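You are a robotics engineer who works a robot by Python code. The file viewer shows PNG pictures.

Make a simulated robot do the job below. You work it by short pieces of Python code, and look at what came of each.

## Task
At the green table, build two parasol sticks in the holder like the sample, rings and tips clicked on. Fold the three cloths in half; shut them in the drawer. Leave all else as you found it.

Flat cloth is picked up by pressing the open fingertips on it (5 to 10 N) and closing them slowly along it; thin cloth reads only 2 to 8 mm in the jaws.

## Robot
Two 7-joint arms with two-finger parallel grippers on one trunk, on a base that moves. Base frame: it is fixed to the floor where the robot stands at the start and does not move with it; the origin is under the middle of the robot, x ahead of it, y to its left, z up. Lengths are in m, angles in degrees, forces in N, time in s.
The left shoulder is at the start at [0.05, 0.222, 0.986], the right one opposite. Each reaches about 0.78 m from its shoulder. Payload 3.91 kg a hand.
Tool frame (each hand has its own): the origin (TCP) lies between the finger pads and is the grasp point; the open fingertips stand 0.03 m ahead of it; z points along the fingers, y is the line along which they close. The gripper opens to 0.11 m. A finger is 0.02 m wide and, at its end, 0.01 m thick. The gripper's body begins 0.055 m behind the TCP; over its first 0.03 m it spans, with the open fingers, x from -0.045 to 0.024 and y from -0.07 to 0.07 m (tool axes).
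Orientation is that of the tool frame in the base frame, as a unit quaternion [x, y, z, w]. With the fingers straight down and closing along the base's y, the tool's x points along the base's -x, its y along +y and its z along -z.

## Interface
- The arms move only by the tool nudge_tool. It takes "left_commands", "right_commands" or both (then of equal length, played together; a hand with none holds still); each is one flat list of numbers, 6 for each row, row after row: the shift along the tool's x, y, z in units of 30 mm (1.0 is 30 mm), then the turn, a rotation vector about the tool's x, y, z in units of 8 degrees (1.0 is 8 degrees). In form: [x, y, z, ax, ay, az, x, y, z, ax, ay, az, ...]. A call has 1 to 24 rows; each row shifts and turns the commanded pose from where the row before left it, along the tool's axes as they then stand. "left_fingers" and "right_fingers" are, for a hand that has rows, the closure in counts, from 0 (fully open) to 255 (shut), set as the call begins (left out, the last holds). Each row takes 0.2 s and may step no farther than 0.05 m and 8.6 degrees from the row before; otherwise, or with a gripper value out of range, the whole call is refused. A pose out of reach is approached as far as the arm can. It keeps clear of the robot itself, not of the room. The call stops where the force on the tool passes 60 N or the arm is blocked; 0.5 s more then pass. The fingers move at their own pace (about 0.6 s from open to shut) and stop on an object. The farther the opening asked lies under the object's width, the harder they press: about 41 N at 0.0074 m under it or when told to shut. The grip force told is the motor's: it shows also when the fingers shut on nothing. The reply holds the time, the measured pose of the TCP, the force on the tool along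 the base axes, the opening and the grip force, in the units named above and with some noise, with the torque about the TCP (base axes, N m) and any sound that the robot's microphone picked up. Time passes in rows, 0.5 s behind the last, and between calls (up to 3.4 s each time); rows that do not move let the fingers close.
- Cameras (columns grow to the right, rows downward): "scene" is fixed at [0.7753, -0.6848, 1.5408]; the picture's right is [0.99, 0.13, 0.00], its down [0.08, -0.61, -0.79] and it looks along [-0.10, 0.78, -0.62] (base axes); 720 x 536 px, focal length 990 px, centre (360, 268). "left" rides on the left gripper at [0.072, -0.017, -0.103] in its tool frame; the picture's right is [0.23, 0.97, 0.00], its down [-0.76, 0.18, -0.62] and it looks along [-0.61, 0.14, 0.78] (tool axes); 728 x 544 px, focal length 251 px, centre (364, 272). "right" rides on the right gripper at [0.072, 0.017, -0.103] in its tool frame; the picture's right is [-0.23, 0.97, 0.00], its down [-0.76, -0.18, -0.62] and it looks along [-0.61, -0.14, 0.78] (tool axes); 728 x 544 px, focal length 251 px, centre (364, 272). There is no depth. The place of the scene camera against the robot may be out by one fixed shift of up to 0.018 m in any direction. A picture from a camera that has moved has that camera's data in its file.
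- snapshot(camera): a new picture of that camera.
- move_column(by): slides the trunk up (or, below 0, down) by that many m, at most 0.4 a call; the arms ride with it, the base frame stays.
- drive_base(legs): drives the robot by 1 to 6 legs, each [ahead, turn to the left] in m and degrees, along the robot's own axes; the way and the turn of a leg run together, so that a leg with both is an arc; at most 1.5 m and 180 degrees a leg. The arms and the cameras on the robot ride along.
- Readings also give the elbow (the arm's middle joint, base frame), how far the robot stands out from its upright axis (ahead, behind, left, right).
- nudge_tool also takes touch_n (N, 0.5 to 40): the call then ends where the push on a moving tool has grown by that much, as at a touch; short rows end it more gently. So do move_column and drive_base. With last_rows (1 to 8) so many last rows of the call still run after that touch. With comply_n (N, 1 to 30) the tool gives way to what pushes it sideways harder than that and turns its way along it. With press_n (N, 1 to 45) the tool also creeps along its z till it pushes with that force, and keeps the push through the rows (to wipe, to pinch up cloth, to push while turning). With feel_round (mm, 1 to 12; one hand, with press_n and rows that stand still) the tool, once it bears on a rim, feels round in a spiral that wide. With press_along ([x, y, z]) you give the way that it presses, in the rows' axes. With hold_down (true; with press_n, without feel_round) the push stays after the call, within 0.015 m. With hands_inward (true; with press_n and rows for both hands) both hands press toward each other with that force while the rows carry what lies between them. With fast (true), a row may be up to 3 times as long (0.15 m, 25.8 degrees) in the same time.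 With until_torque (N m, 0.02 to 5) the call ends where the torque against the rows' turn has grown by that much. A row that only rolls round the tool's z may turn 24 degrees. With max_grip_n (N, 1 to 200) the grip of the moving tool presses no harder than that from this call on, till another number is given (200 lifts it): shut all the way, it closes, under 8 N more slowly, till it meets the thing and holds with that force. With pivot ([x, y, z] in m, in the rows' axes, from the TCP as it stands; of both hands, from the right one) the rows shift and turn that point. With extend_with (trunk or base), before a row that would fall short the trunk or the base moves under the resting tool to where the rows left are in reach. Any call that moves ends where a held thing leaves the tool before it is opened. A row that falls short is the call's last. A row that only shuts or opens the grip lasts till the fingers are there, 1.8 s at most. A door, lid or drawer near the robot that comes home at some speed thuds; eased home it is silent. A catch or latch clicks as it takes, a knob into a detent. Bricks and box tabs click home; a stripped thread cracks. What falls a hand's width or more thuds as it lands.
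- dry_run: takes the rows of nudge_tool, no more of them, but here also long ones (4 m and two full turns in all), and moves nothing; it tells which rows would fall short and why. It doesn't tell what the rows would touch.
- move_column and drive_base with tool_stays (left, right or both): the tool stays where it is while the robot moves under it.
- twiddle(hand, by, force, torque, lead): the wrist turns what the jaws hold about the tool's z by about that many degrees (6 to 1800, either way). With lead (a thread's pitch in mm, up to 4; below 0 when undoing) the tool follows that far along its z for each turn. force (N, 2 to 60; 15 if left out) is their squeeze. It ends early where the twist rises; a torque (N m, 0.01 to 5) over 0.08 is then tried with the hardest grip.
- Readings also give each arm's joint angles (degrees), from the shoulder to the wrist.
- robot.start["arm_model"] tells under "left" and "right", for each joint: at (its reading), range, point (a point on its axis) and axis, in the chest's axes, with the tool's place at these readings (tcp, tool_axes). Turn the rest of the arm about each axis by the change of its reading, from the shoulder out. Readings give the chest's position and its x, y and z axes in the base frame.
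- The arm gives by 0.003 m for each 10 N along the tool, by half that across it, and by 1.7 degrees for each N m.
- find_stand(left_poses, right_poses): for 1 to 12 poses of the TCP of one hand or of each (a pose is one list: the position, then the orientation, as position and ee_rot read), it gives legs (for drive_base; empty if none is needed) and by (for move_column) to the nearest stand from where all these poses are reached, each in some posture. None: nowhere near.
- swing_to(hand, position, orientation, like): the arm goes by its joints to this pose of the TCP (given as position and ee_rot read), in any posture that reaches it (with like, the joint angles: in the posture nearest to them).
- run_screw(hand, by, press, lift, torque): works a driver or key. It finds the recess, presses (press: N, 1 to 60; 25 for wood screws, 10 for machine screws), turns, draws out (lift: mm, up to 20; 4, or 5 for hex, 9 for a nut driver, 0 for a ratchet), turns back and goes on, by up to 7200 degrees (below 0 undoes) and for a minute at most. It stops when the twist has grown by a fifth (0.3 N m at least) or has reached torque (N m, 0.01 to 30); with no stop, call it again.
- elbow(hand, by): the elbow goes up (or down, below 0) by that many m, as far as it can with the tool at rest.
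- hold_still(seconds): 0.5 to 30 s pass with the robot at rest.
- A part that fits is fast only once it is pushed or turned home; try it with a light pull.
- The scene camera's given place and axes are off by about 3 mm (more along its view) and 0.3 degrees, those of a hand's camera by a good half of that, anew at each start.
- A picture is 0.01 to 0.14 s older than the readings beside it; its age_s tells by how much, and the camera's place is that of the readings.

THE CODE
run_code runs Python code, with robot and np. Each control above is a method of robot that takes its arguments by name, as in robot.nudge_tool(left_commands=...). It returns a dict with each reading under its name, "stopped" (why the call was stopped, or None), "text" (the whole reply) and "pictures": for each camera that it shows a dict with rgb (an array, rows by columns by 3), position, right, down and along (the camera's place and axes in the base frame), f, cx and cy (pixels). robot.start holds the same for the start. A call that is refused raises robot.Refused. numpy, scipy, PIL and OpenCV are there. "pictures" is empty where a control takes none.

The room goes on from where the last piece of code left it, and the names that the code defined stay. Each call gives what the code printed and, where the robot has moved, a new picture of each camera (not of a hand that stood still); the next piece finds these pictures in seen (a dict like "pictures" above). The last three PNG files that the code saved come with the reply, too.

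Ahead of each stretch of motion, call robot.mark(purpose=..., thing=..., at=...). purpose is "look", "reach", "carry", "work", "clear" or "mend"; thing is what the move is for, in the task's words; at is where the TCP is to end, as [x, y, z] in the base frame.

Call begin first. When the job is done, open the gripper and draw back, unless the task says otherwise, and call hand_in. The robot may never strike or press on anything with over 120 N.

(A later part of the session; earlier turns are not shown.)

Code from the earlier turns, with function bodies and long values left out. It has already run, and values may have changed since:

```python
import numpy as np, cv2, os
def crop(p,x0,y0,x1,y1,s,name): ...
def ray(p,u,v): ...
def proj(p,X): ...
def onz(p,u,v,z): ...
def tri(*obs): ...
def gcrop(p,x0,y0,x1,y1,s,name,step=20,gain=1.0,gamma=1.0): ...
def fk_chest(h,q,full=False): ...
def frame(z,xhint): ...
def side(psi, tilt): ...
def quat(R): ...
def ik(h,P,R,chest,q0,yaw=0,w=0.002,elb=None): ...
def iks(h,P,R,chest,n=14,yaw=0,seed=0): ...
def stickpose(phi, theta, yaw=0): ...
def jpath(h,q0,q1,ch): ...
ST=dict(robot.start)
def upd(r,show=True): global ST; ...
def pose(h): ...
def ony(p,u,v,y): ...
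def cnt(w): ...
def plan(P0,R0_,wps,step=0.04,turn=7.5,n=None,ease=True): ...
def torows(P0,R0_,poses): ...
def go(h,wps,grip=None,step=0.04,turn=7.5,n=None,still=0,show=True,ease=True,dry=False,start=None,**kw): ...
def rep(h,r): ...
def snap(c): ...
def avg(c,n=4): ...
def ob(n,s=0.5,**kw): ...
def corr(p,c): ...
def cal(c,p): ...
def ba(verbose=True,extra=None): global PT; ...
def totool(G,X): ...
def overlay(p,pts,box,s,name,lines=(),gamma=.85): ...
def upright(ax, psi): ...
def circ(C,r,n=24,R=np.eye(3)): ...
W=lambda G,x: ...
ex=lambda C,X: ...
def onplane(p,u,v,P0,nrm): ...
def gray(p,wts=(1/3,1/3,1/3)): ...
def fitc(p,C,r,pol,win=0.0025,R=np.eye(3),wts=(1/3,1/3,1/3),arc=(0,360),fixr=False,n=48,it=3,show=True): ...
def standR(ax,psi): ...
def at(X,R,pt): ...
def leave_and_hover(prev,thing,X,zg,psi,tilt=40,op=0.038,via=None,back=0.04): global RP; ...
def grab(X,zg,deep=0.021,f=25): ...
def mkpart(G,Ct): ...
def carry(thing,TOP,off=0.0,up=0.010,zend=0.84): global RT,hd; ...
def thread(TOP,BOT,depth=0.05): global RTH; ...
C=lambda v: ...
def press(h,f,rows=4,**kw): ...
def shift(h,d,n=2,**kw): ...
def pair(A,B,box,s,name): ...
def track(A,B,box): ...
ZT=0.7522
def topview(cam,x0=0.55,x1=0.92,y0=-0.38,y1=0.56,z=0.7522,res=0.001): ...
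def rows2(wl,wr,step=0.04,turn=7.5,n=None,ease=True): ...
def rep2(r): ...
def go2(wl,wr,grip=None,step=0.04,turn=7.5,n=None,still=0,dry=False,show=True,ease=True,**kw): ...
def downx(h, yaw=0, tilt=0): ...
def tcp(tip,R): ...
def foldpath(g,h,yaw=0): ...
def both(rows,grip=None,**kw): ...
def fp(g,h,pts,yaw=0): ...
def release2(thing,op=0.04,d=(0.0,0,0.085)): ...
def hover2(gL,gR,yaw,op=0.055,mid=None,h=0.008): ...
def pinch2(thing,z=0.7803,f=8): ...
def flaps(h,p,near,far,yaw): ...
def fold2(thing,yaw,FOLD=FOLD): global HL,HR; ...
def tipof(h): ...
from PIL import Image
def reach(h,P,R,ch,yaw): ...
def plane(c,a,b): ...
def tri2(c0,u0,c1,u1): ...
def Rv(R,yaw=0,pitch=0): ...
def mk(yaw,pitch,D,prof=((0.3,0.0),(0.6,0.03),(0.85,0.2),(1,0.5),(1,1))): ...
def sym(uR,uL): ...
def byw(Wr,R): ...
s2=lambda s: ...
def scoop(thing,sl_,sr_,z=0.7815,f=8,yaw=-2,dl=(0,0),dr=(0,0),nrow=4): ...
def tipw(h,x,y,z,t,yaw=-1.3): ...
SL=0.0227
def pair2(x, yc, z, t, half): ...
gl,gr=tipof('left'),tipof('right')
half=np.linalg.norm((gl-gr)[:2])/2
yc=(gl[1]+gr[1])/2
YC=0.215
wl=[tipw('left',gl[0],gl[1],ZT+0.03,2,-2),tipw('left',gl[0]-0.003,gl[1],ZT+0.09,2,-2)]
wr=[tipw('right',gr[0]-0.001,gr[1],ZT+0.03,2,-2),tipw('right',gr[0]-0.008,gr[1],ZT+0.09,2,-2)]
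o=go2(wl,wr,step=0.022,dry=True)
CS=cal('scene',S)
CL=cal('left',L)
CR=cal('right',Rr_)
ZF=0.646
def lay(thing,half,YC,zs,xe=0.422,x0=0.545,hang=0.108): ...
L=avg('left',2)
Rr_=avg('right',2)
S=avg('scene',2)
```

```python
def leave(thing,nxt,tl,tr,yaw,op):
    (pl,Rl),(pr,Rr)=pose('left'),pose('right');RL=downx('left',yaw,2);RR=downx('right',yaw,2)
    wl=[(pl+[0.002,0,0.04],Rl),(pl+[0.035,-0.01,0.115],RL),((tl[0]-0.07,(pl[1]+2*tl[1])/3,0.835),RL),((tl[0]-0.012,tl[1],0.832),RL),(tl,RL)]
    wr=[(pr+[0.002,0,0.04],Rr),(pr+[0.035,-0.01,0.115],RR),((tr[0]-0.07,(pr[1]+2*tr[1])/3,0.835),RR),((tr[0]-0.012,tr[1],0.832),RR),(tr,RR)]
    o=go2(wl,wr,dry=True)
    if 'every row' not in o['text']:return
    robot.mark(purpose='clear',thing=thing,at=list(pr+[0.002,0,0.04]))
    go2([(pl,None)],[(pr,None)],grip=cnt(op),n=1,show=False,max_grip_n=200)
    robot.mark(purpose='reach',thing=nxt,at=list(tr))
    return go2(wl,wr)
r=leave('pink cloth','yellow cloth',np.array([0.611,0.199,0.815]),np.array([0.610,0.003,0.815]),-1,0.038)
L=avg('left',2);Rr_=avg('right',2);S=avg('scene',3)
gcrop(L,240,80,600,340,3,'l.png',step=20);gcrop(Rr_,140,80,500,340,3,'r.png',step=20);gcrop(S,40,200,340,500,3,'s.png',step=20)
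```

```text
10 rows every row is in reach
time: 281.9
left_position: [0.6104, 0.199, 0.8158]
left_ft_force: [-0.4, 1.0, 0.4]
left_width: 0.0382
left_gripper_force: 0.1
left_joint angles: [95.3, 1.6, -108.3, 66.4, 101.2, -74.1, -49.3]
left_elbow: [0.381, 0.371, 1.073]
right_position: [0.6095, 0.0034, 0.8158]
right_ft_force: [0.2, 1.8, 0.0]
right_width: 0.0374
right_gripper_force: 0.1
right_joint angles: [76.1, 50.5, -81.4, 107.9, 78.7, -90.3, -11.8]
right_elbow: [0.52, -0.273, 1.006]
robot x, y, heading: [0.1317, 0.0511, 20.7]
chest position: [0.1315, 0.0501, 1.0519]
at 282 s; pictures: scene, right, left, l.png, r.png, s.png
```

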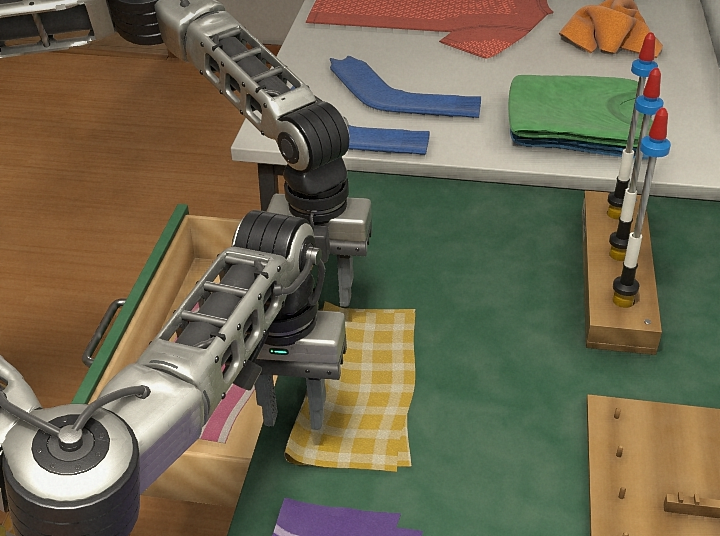

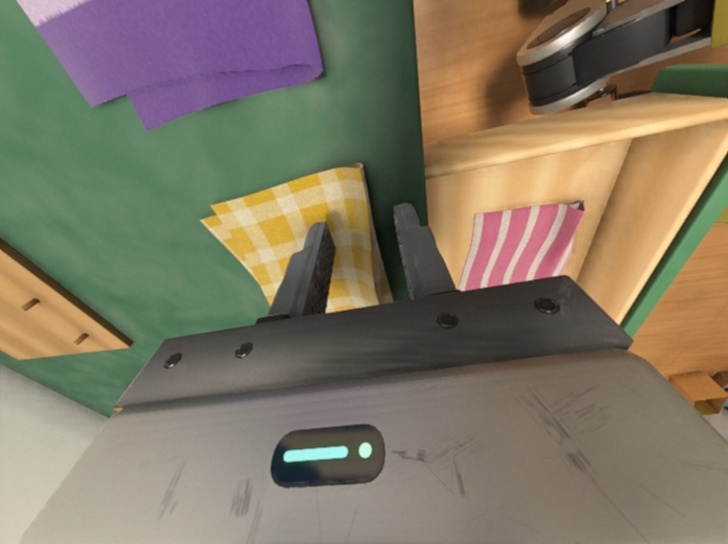

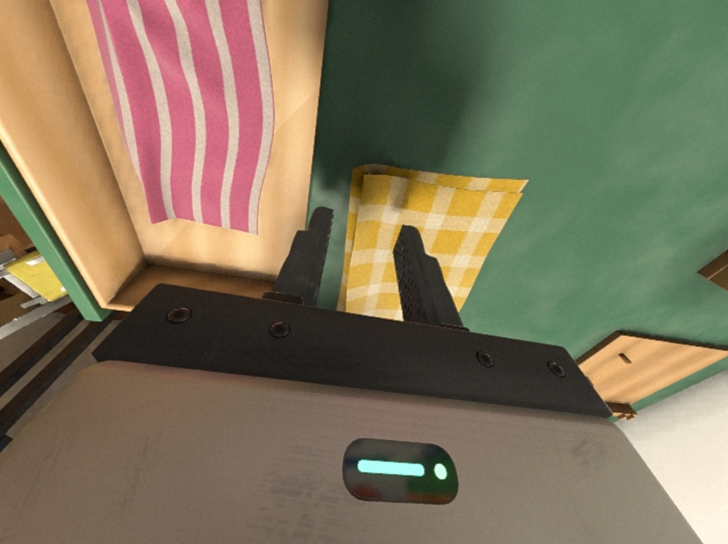

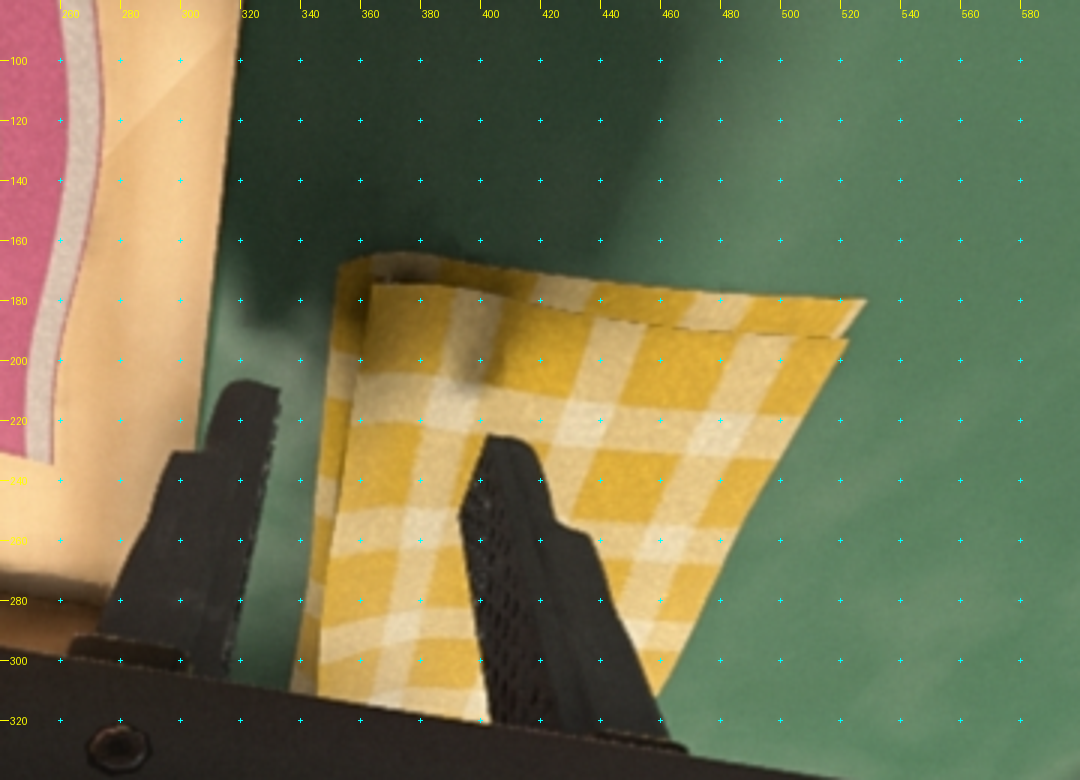

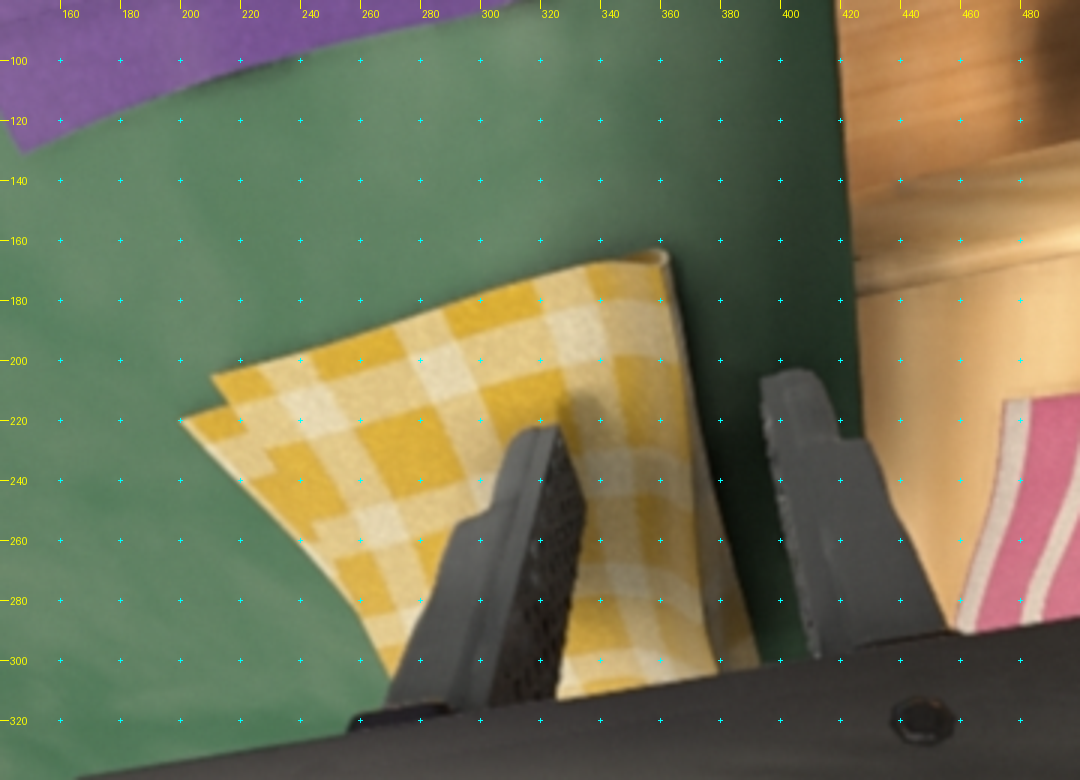

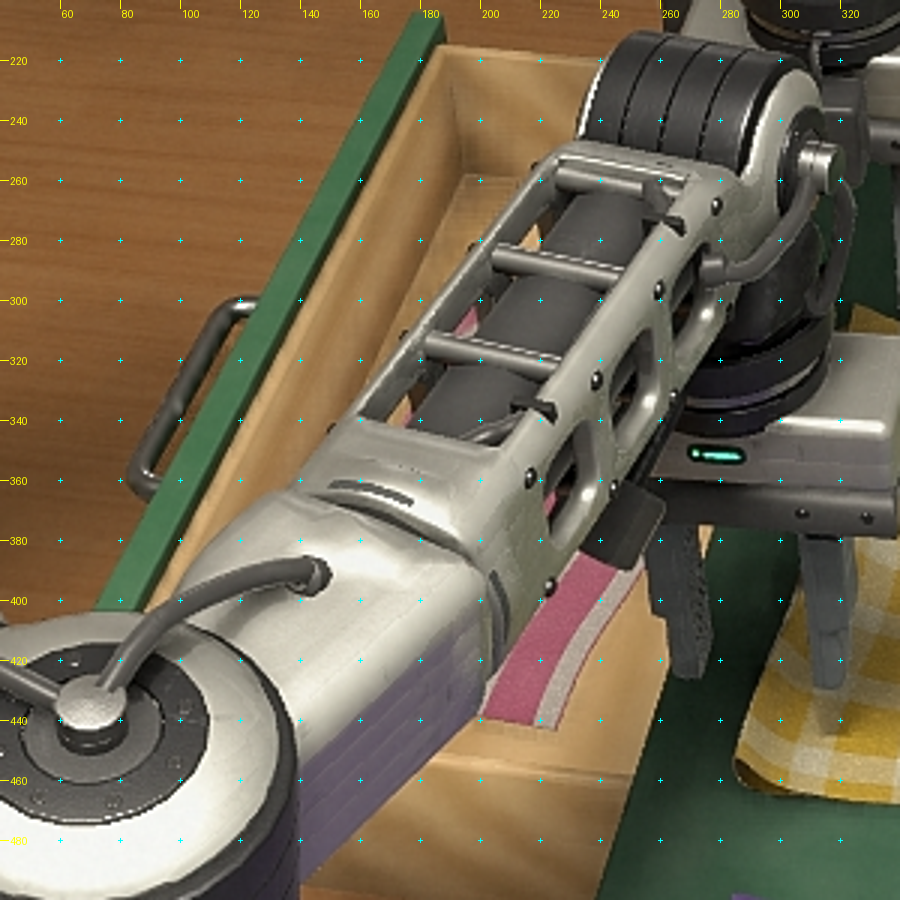

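```python
CS=cal('scene',S);CL=cal('left',L);CR=cal('right',Rr_)
print('tips',tipof('left'),tipof('right'))
print('left crease low',onz(CL,349,205,0.757),'upper',onz(CL,359,210,0.768),'corners',onz(CL,529,180,0.753),onz(CL,523,193,0.756))
print('right crease',onz(CR,372,210,0.757),onz(CR,370,215,0.765),'corners top/bottom',onz(CR,210,205,0.756),onz(CR,200,219.5,0.753))
a=topview(CL,0.33,0.60,0.0,0.42,z=0.65,res=0.0005);b=topview(CR,0.33,0.60,0.0,0.2,z=0.65,res=0.0005)
Image.fromarray(np.hstack([np.array(a),np.array(b)])).save('t.png')
```

```text
tips [0.611 0.199 0.786] [0.611 0.003 0.786]
left crease low [0.603 0.2   0.757] upper [0.609 0.202 0.768] corners [0.717 0.238 0.753] [0.716 0.23  0.756]
right crease [0.607 0.006 0.757] [0.608 0.006 0.765] corners top/bottom [ 0.717 -0.023  0.756] [ 0.734 -0.013  0.753]
at 282 s; pictures: t.png
```

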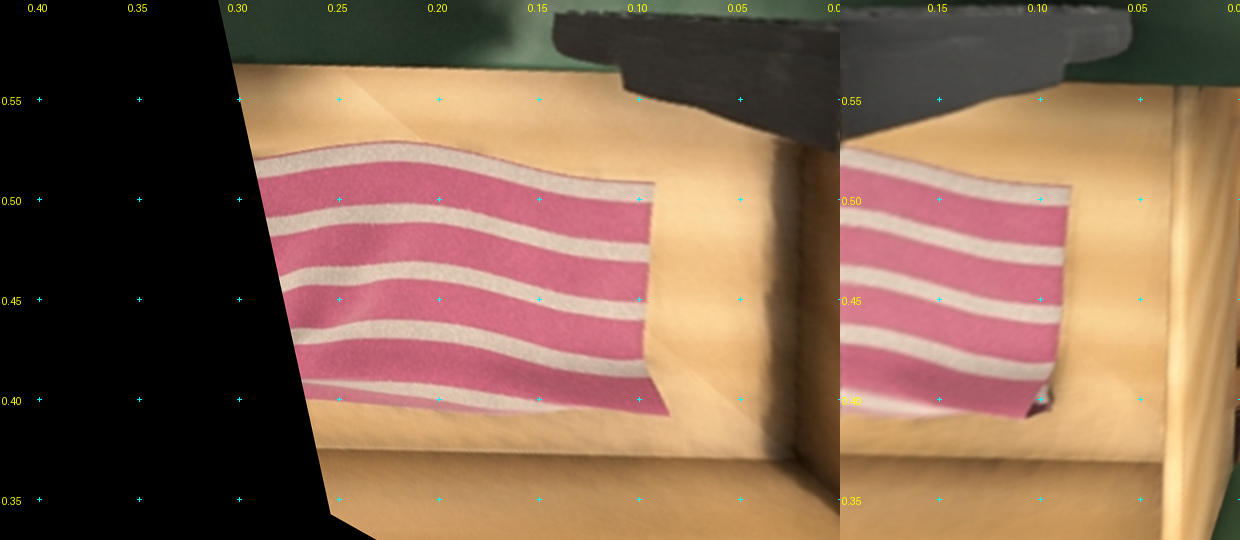

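```python
r=scoop('yellow cloth',0.0175,0.029,f=7,yaw=-1,dr=(0.005,0),nrow=9)
if r is not None and max(ST['left_width'],ST['right_width'])>0.006:
    r=both(1,grip=255,max_grip_n=12)
L=avg('left',2);Rr_=avg('right',2)
gcrop(L,280,120,600,320,3,'l.png',step=20);gcrop(Rr_,160,120,480,320,3,'r.png',step=20)
```

```text
time: 283.5
left_position: [0.6104, 0.1991, 0.7807]
left_ft_force: [-1.6, 1.0, 8.5]
left_mean force: [-1.12, 0.25, 3.64]
left_width: 0.0382
left_gripper_force: 0.1
left_joint angles: [91.1, 0.8, -109.5, 64.5, 98.4, -71.3, -49.5]
left_elbow: [0.383, 0.367, 1.051]
right_position: [0.6148, 0.0037, 0.7811]
right_ft_force: [-0.1, -1.0, 4.3]
right_mean force: [-0.3, -0.66, 3.59]
right_width: 0.0374
right_gripper_force: 0.0
right_joint angles: [72.4, 49.6, -83.0, 105.1, 75.0, -86.3, -13.1]
right_elbow: [0.519, -0.27, 0.991]
robot x, y, heading: [0.1317, 0.0511, 20.7]
chest position: [0.1307, 0.0499, 1.0521]
time: 284.1
left_position: [0.6104, 0.1991, 0.7807]
left_ft_force: [-0.3, 0.8, 5.2]
left_mean force: [-1.17, 0.72, 7.28]
left_width: 0.0382
left_gripper_force: 0.1
left_joint angles: [91.1, 0.8, -109.5, 64.4, 98.4, -71.5, -49.5]
left_elbow: [0.384, 0.367, 1.051]
right_position: [0.6149, 0.0037, 0.7811]
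right_ft_force: [-0.2, -1.6, 8.5]
right_mean force: [-0.15, -1.45, 7.05]
right_width: 0.0374
right_gripper_force: 0.0
right_joint angles: [72.4, 49.5, -83.0, 105.0, 75.1, -86.3, -13.2]
right_elbow: [0.519, -0.269, 0.991]
robot x, y, heading: [0.1318, 0.0511, 20.7]
chest position: [0.1307, 0.0499, 1.0519]
time: 286.6
left_position: [0.6266, 0.1975, 0.7813]
left_ft_force: [-2.8, -1.8, 5.0]
left_mean force: [-3.99, -1.22, 6.3]
left_width: 0.0023
left_gripper_force: 36.9
left_joint angles: [89.9, -2.2, -108.5, 57.6, 98.8, -72.6, -53.1]
left_elbow: [0.388, 0.352, 1.045]
right_position: [0.6415, 0.0049, 0.7814]
right_ft_force: [-4.8, 2.8, 6.5]
right_mean force: [-3.68, 2.56, 6.66]
right_width: 0.0086
right_gripper_force: 4.5
right_joint angles: [72.9, 47.7, -82.2, 98.4, 76.0, -86.0, -18.0]
right_elbow: [0.523, -0.261, 0.991]
robot x, y, heading: [0.1318, 0.0511, 20.7]
chest position: [0.1305, 0.0501, 1.0518]
time: 287.5
left_position: [0.6267, 0.1976, 0.7813]
left_ft_force: [-3.3, -0.7, 6.1]
left_mean force: [-3.0, -1.31, 5.51]
left_width: 0.0023
left_gripper_force: 12.8
left_joint angles: [89.8, -2.0, -108.4, 57.6, 98.8, -72.5, -53.2]
left_elbow: [0.388, 0.353, 1.045]
right_position: [0.6428, 0.005, 0.7815]
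right_ft_force: [-0.9, 3.3, 6.5]
right_mean force: [-2.6, 3.39, 6.17]
right_width: 0.0023
right_gripper_force: 12.5
right_joint angles: [72.8, 47.7, -82.1, 98.2, 75.9, -85.8, -18.0]
right_elbow: [0.523, -0.261, 0.991]
robot x, y, heading: [0.1318, 0.0511, 20.7]
chest position: [0.1307, 0.0501, 1.0519]
at 287 s; pictures: scene, right, left, l.png, r.png
```

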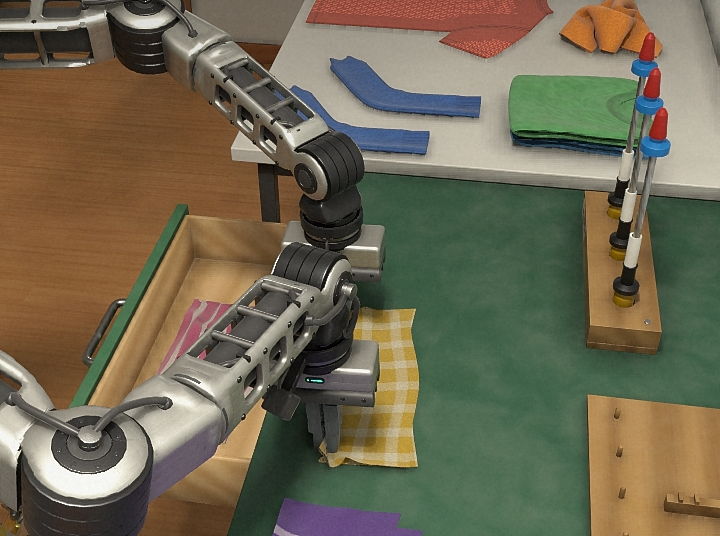

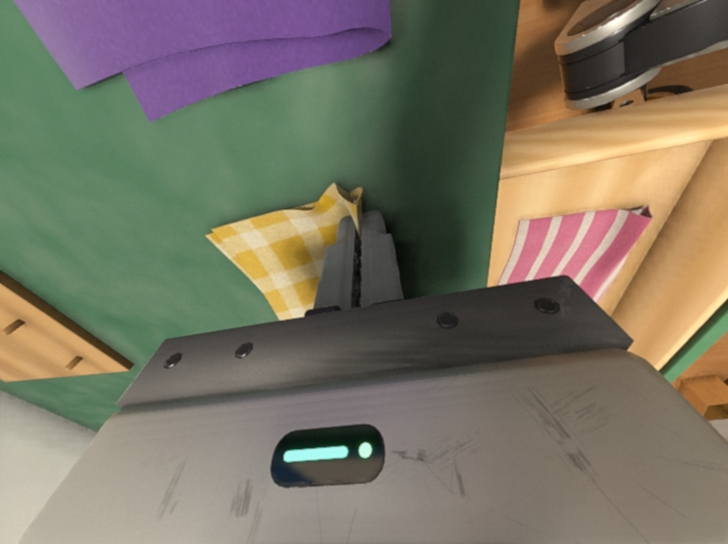

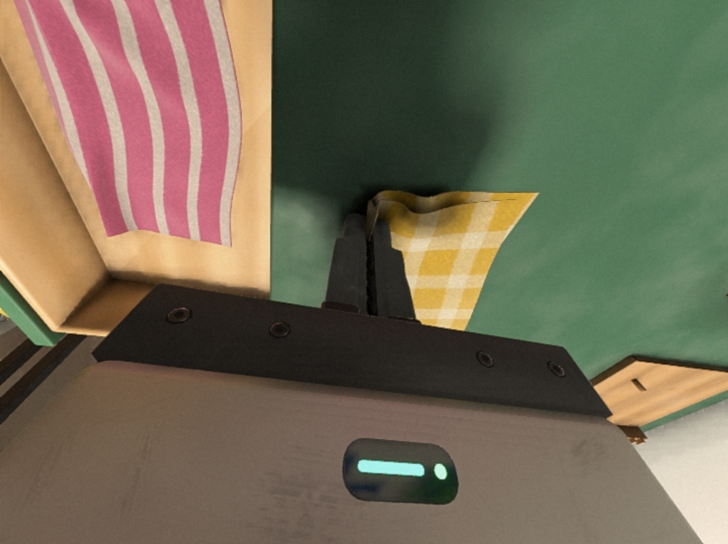

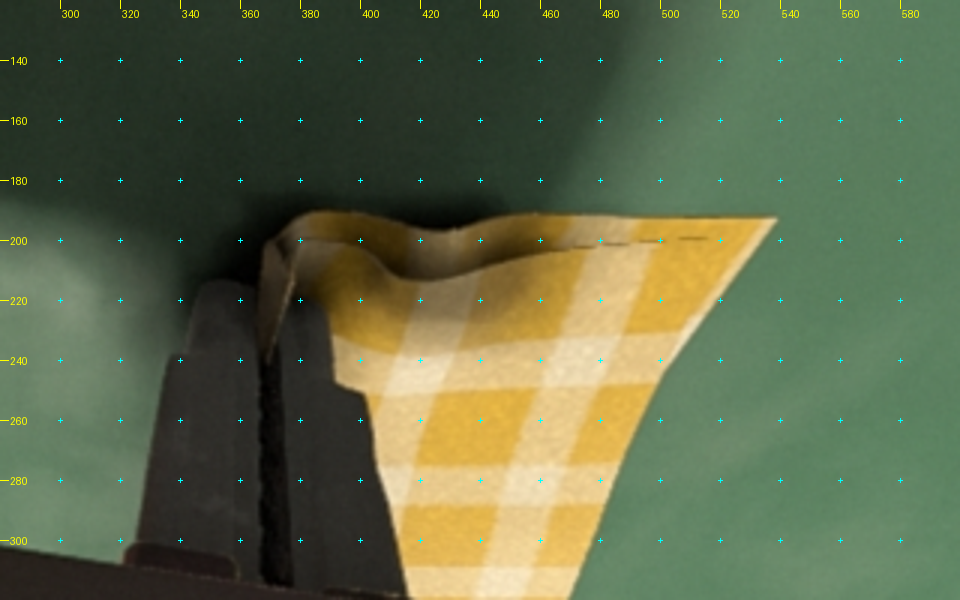

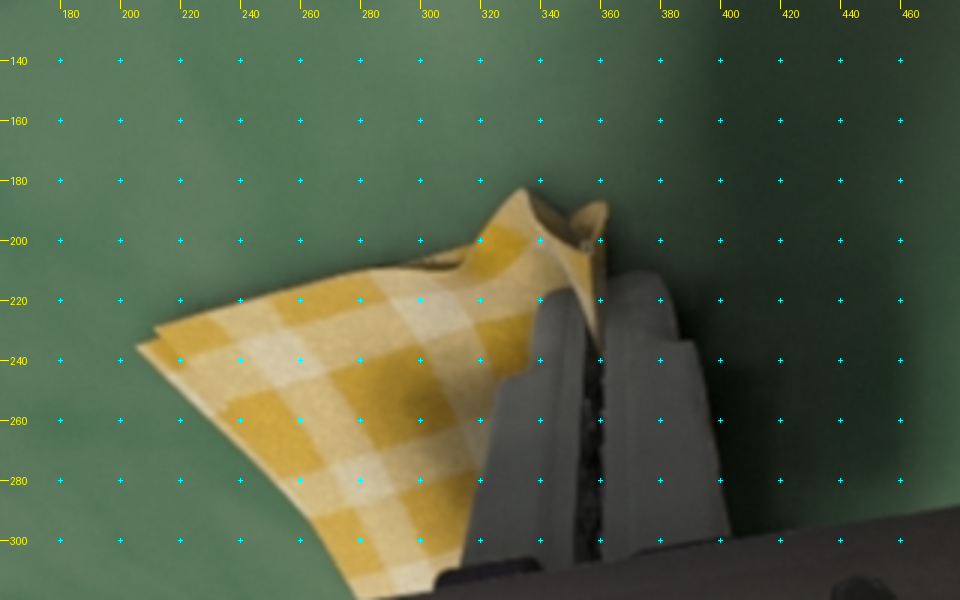

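```python
def carry(thing,YC,mid=None):
    gl,gr=tipof('left'),tipof('right');half=np.linalg.norm((gl-gr)[:2])/2;yc=(gl[1]+gr[1])/2;xm=(gl[0]+gr[0])/2
    wl=[tipw('left',gl[0],gl[1],ZT+0.03,2),tipw('left',(gl[0]+xm)/2-0.006,gl[1],ZT+0.09,2)];wr=[tipw('right',gr[0],gr[1],ZT+0.03,2),tipw('right',(gr[0]+xm)/2-0.006,gr[1],ZT+0.09,2)]
    s=np.sign(YC-yc)
    for x,y,z,t in(mid or [(0.605,yc+0.02*s,ZT+0.135,2),(0.565,(yc+YC)/2+0.02*s,ZT+0.135,2),(0.547,YC,ZT+0.11,3)]):
        a,b=pair2(x,y,z,t,half);wl.append(a);wr.append(b)
    o=go2(wl,wr,step=0.022,dry=True)
    if 'every row' not in o['text']:return None,half
    robot.mark(purpose='carry',thing=thing,at=list(pair2(0.426,YC,0.665,7,half)[1][0]))
    return go2(wl,wr,step=0.022,grip=255,max_grip_n=20),half
r,half=carry('yellow cloth',0.213)
L=avg('left',1);Rr_=avg('right',1);S=avg('scene',1)
gcrop(S,140,160,420,460,3,'s0.png',step=20)
if r is not None and min(ST['left_width'],ST['right_width'])>0.0012:
    r=lay('yellow cloth',half+0.0005,0.213,0.649,xe=0.427,x0=0.543,hang=0.102)
    L=avg('left',2);Rr_=avg('right',2)
    gcrop(L,240,100,600,340,3,'l.png',step=20);gcrop(Rr_,140,100,500,340,3,'r.png',step=20)
```

```text
14 rows every row is in reach
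time: 290.6
left_position: [0.548, 0.3104, 0.8889]
left_ft_force: [-0.7, -2.1, 1.9]
left_width: 0.0023
left_gripper_force: 20.2
left_joint angles: [103.8, 27.1, -104.2, 90.4, 100.6, -80.1, -50.7]
left_elbow: [0.308, 0.481, 1.113]
right_position: [0.5431, 0.1149, 0.8886]
right_ft_force: [0.3, 1.9, 1.7]
right_width: 0.0023
right_gripper_force: 20.7
right_joint angles: [84.3, 29.9, -78.4, 107.8, 85.0, -100.3, 8.5]
right_elbow: [0.553, -0.169, 1.03]
robot x, y, heading: [0.1318, 0.0511, 20.7]
chest position: [0.1315, 0.0501, 1.0524]
17 rows every row is in reach
time: 295.3
left_position: [0.4259, 0.3103, 0.6952]
left_ft_force: [0.0, -1.2, -0.1]
left_width: 0.0023
left_gripper_force: 19.9
left_joint angles: [86.9, 38.1, -121.9, 115.1, 64.3, -57.5, -25.8]
left_elbow: [0.267, 0.521, 1.029]
right_position: [0.4219, 0.1153, 0.6957]
right_ft_force: [1.7, 2.7, 2.2]
right_width: 0.0023
right_gripper_force: 19.7
right_joint angles: [61.9, 22.7, -98.8, 117.6, 51.8, -89.1, 30.5]
right_elbow: [0.522, -0.143, 0.917]
robot x, y, heading: [0.1318, 0.0511, 20.7]
chest position: [0.1316, 0.0501, 1.0529]
at 295 s; pictures: scene, right, left, s0.png, l.png, r.png
```

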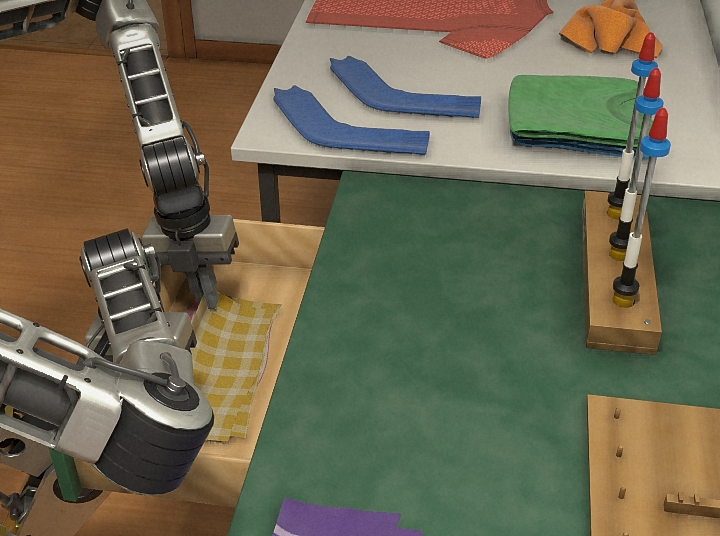

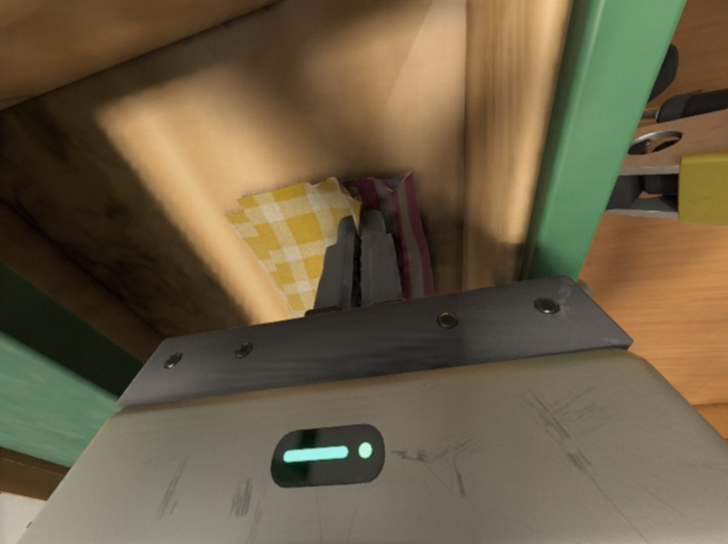

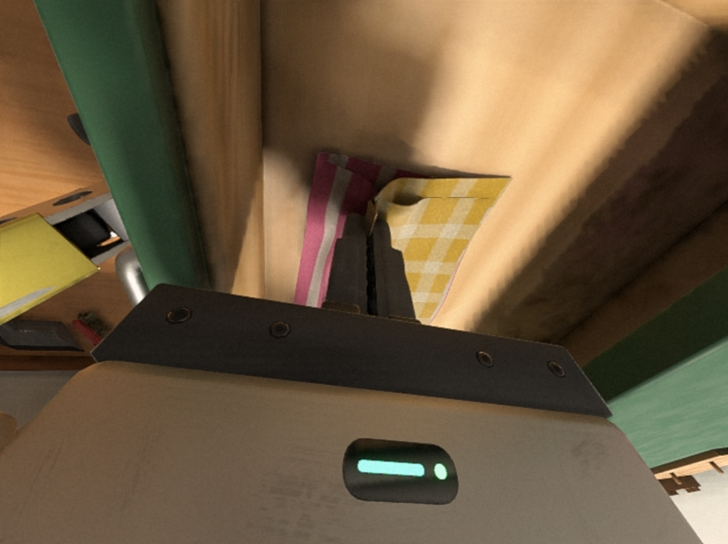

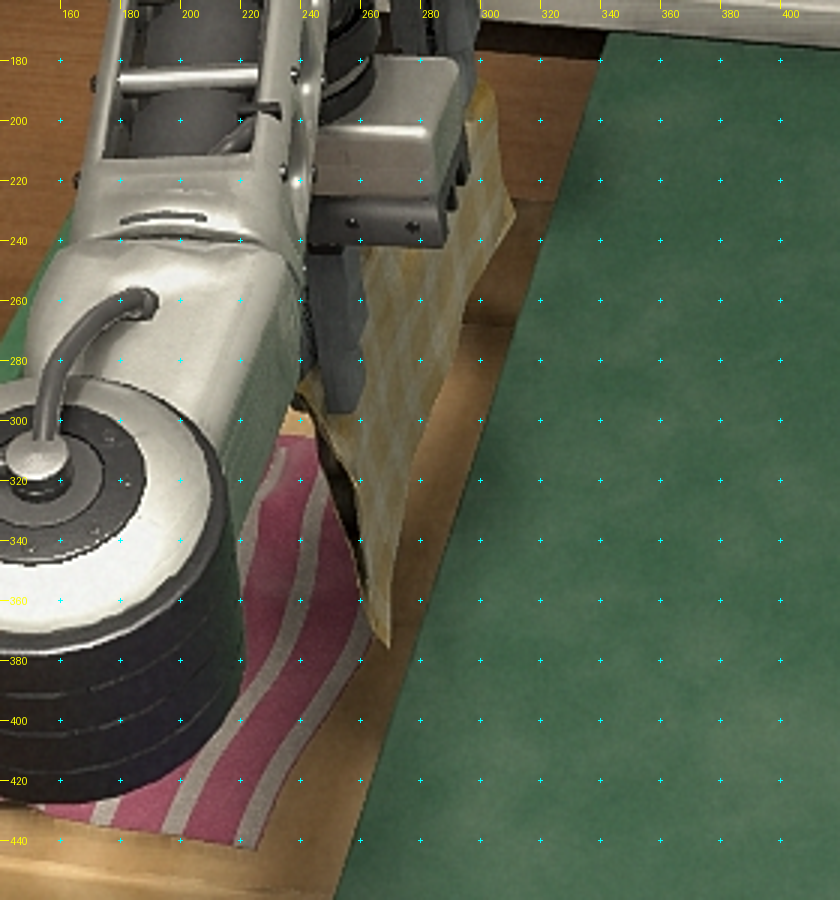

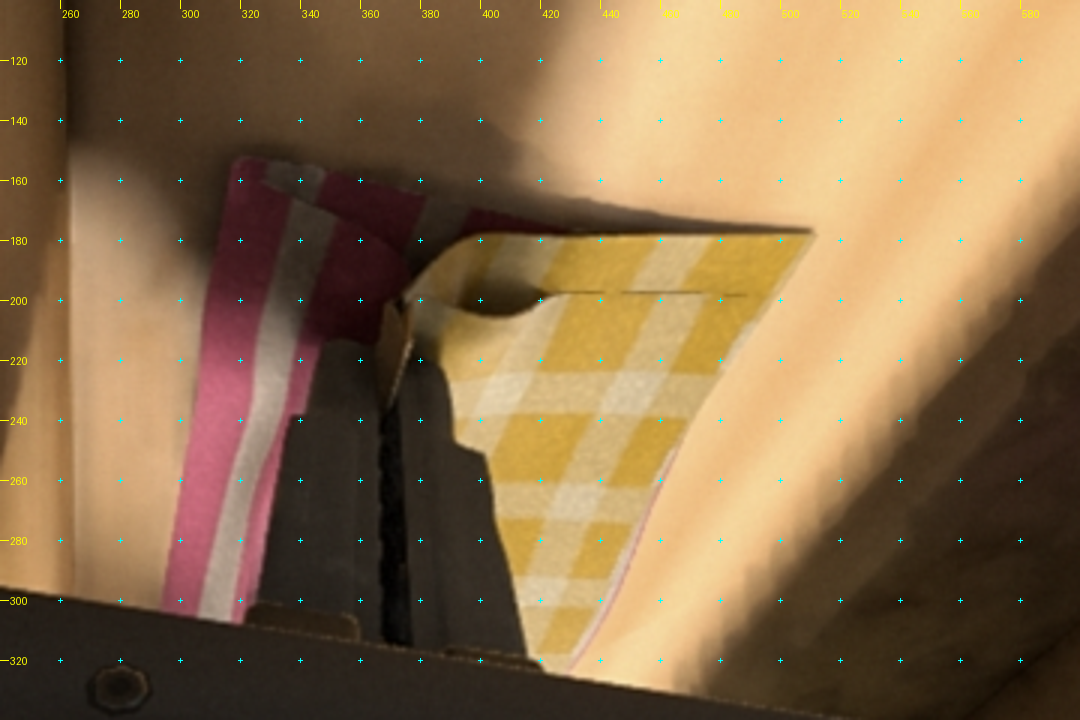

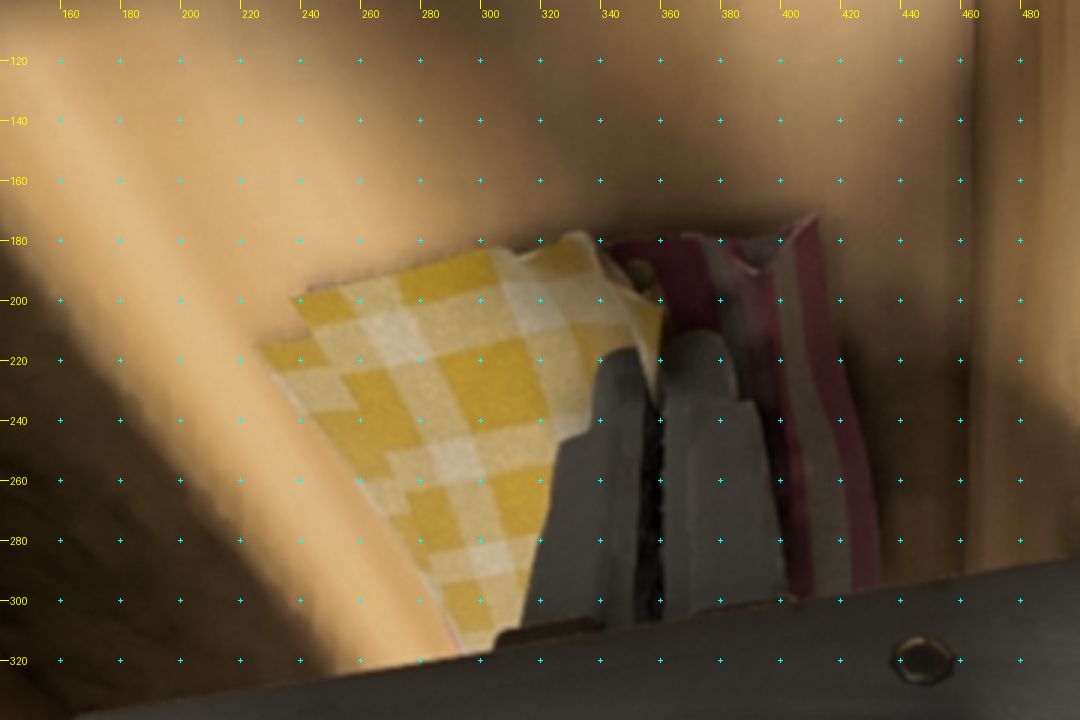

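```python
(pl,Rl),(pr,Rr)=pose('left'),pose('right')
RL=downx('left',10,2);RR=downx('right',10,2)
wl=[(pl+[0.002,0,0.04],Rl),(pl+[0.03,-0.012,0.11],downx('left',3,4)),((0.49,0.27,0.84),RL)]
wr=[(pr+[0.002,0,0.04],Rr),(pr+[0.03,-0.012,0.11],downx('right',3,4)),((0.51,0.07,0.84),RR)]
o=go2(wl,wr,dry=True)
if 'every row' in o['text']:
    robot.mark(purpose='clear',thing='yellow cloth',at=list(wr[-1][0]))
    go2([(pl,None)],[(pr,None)],grip=cnt(0.042),n=1,show=False,max_grip_n=200)
    r=go2(wl,wr)
    L=avg('left',2);Rr_=avg('right',2)
    a=topview(cal('left',L),0.33,0.60,0.02,0.42,z=0.655,res=0.0005);b=topview(cal('right',Rr_),0.33,0.60,0.02,0.42,z=0.655,res=0.0005)
    Image.fromarray(np.vstack([np.array(a),np.array(b)])).save('t.png')
    if not r['stopped']:
        robot.mark(purpose='reach',thing='purple cloth',at=[0.615,-0.29,0.815])
        r=upd(robot.drive_base(legs=[[0,-31]]))
```

```text
6 rows every row is in reach
time: 297.9
left_position: [0.4894, 0.2695, 0.8403]
left_ft_force: [-0.5, 0.8, 0.8]
left_width: 0.0421
left_gripper_force: 0.0
left_joint angles: [101.6, 28.1, -108.1, 106.4, 94.2, -74.4, -24.4]
left_elbow: [0.306, 0.485, 1.101]
right_position: [0.5093, 0.0689, 0.84]
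right_ft_force: [0.3, -0.6, -0.9]
right_width: 0.0421
right_gripper_force: 0.0
right_joint angles: [77.5, 39.2, -81.0, 121.3, 80.0, -95.7, 1.6]
right_elbow: [0.54, -0.218, 1.003]
robot x, y, heading: [0.1318, 0.0511, 20.7]
chest position: [0.1315, 0.0501, 1.053]
time: 299.9
left_position: [0.5512, 0.0507, 0.84]
left_ee_rot: [0.827, 0.561, 0.012, 0.017]
left_ft_force: [-1.1, 0.4, -0.4]
left_torque: [-0.05, -0.07, -0.09]
left_width: 0.0421
left_gripper_force: 0.1
left_joint angles: [101.6, 28.2, -108.1, 106.5, 94.2, -74.4, -24.4]
right_position: [0.4638, -0.1313, 0.8398]
right_ee_rot: [-0.561, 0.827, -0.015, 0.012]
right_ft_force: [0.1, 0.0, 1.6]
right_torque: [0.06, -0.16, 0.03]
right_width: 0.0421
right_gripper_force: 0.0
right_joint angles: [77.4, 39.2, -81.0, 121.2, 79.9, -95.7, 1.5]
robot x, y, heading: [0.1322, 0.0464, -10.6]
stands out: [0.47, 0.29, 0.41, 0.46]
chest position: [0.1316, 0.0503, 1.053]
at 300 s; pictures: scene, right, left, t.png
```

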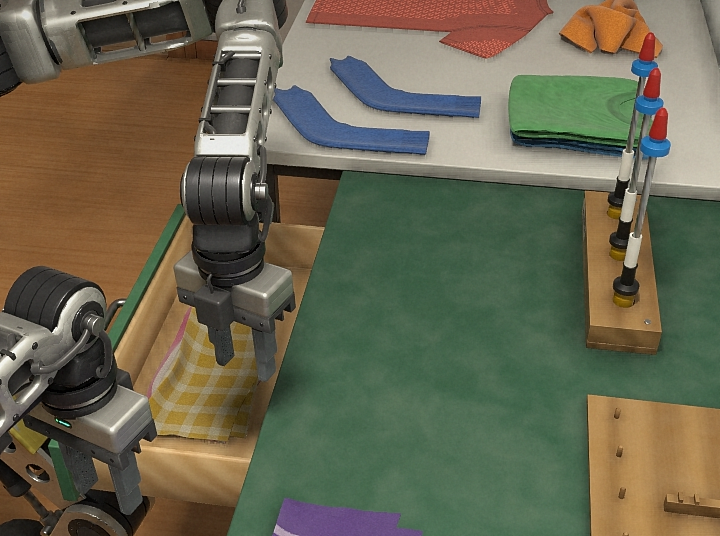

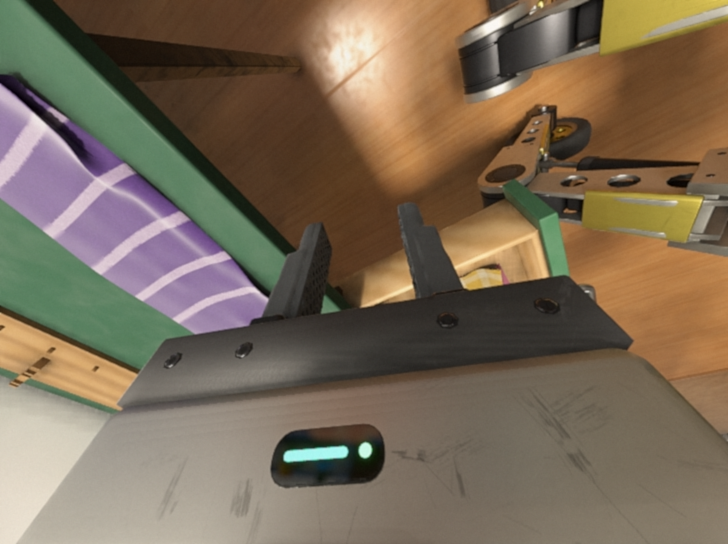

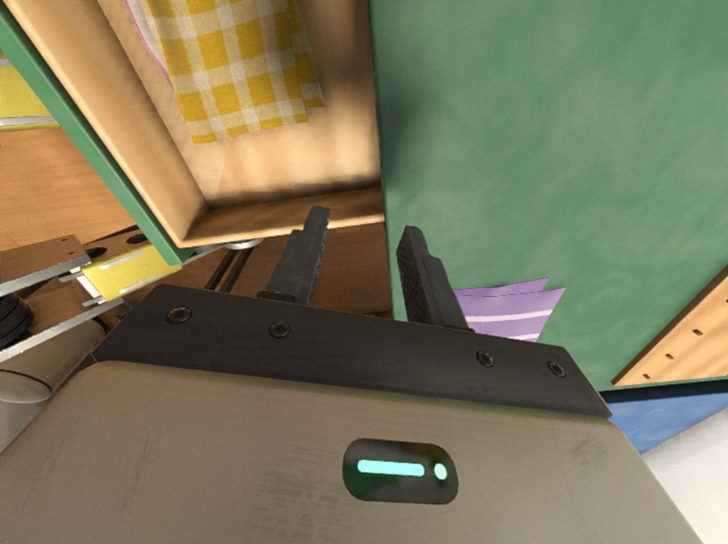

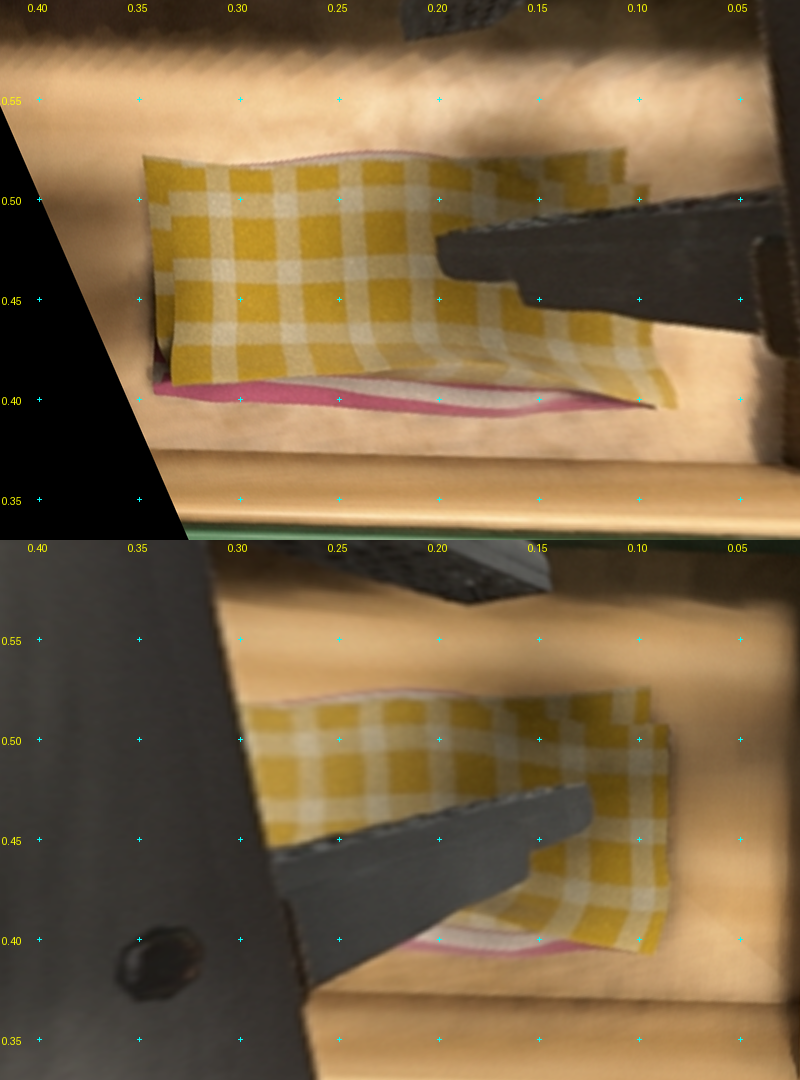

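```python
RL=downx('left',-3,2);RR=downx('right',-3,2)
tl=np.array([0.625,-0.102,0.815]);tr=np.array([0.615,-0.289,0.815])
wl=[((0.618,-0.085,0.832),RL),(tl,RL)];wr=[((0.60,-0.275,0.832),RR),(tr,RR)]
o=go2(wl,wr,dry=True)
if 'every row' in o['text']:r=go2(wl,wr)
L=avg('left',2);Rr_=avg('right',2)
gcrop(L,240,100,600,340,3,'l.png',step=20);gcrop(Rr_,140,100,500,340,3,'r.png',step=20)
```

```text
7 rows every row is in reach
time: 301.8
left_position: [0.6247, -0.1022, 0.8149]
left_ft_force: [-0.4, -0.6, 1.0]
left_width: 0.0421
left_gripper_force: 0.1
left_joint angles: [92.4, -5.6, -105.8, 54.9, 99.3, -77.8, -23.0]
left_elbow: [0.502, 0.156, 1.059]
right_position: [0.615, -0.2898, 0.815]
right_ft_force: [-0.6, 1.7, 2.0]
right_width: 0.0421
right_gripper_force: 0.0
right_joint angles: [78.2, 39.6, -79.7, 76.2, 79.7, -88.7, -61.8]
right_elbow: [0.339, -0.394, 1.006]
robot x, y, heading: [0.1322, 0.0464, -10.6]
chest position: [0.1315, 0.0501, 1.052]
at 302 s; pictures: scene, right, left, l.png, r.png
```

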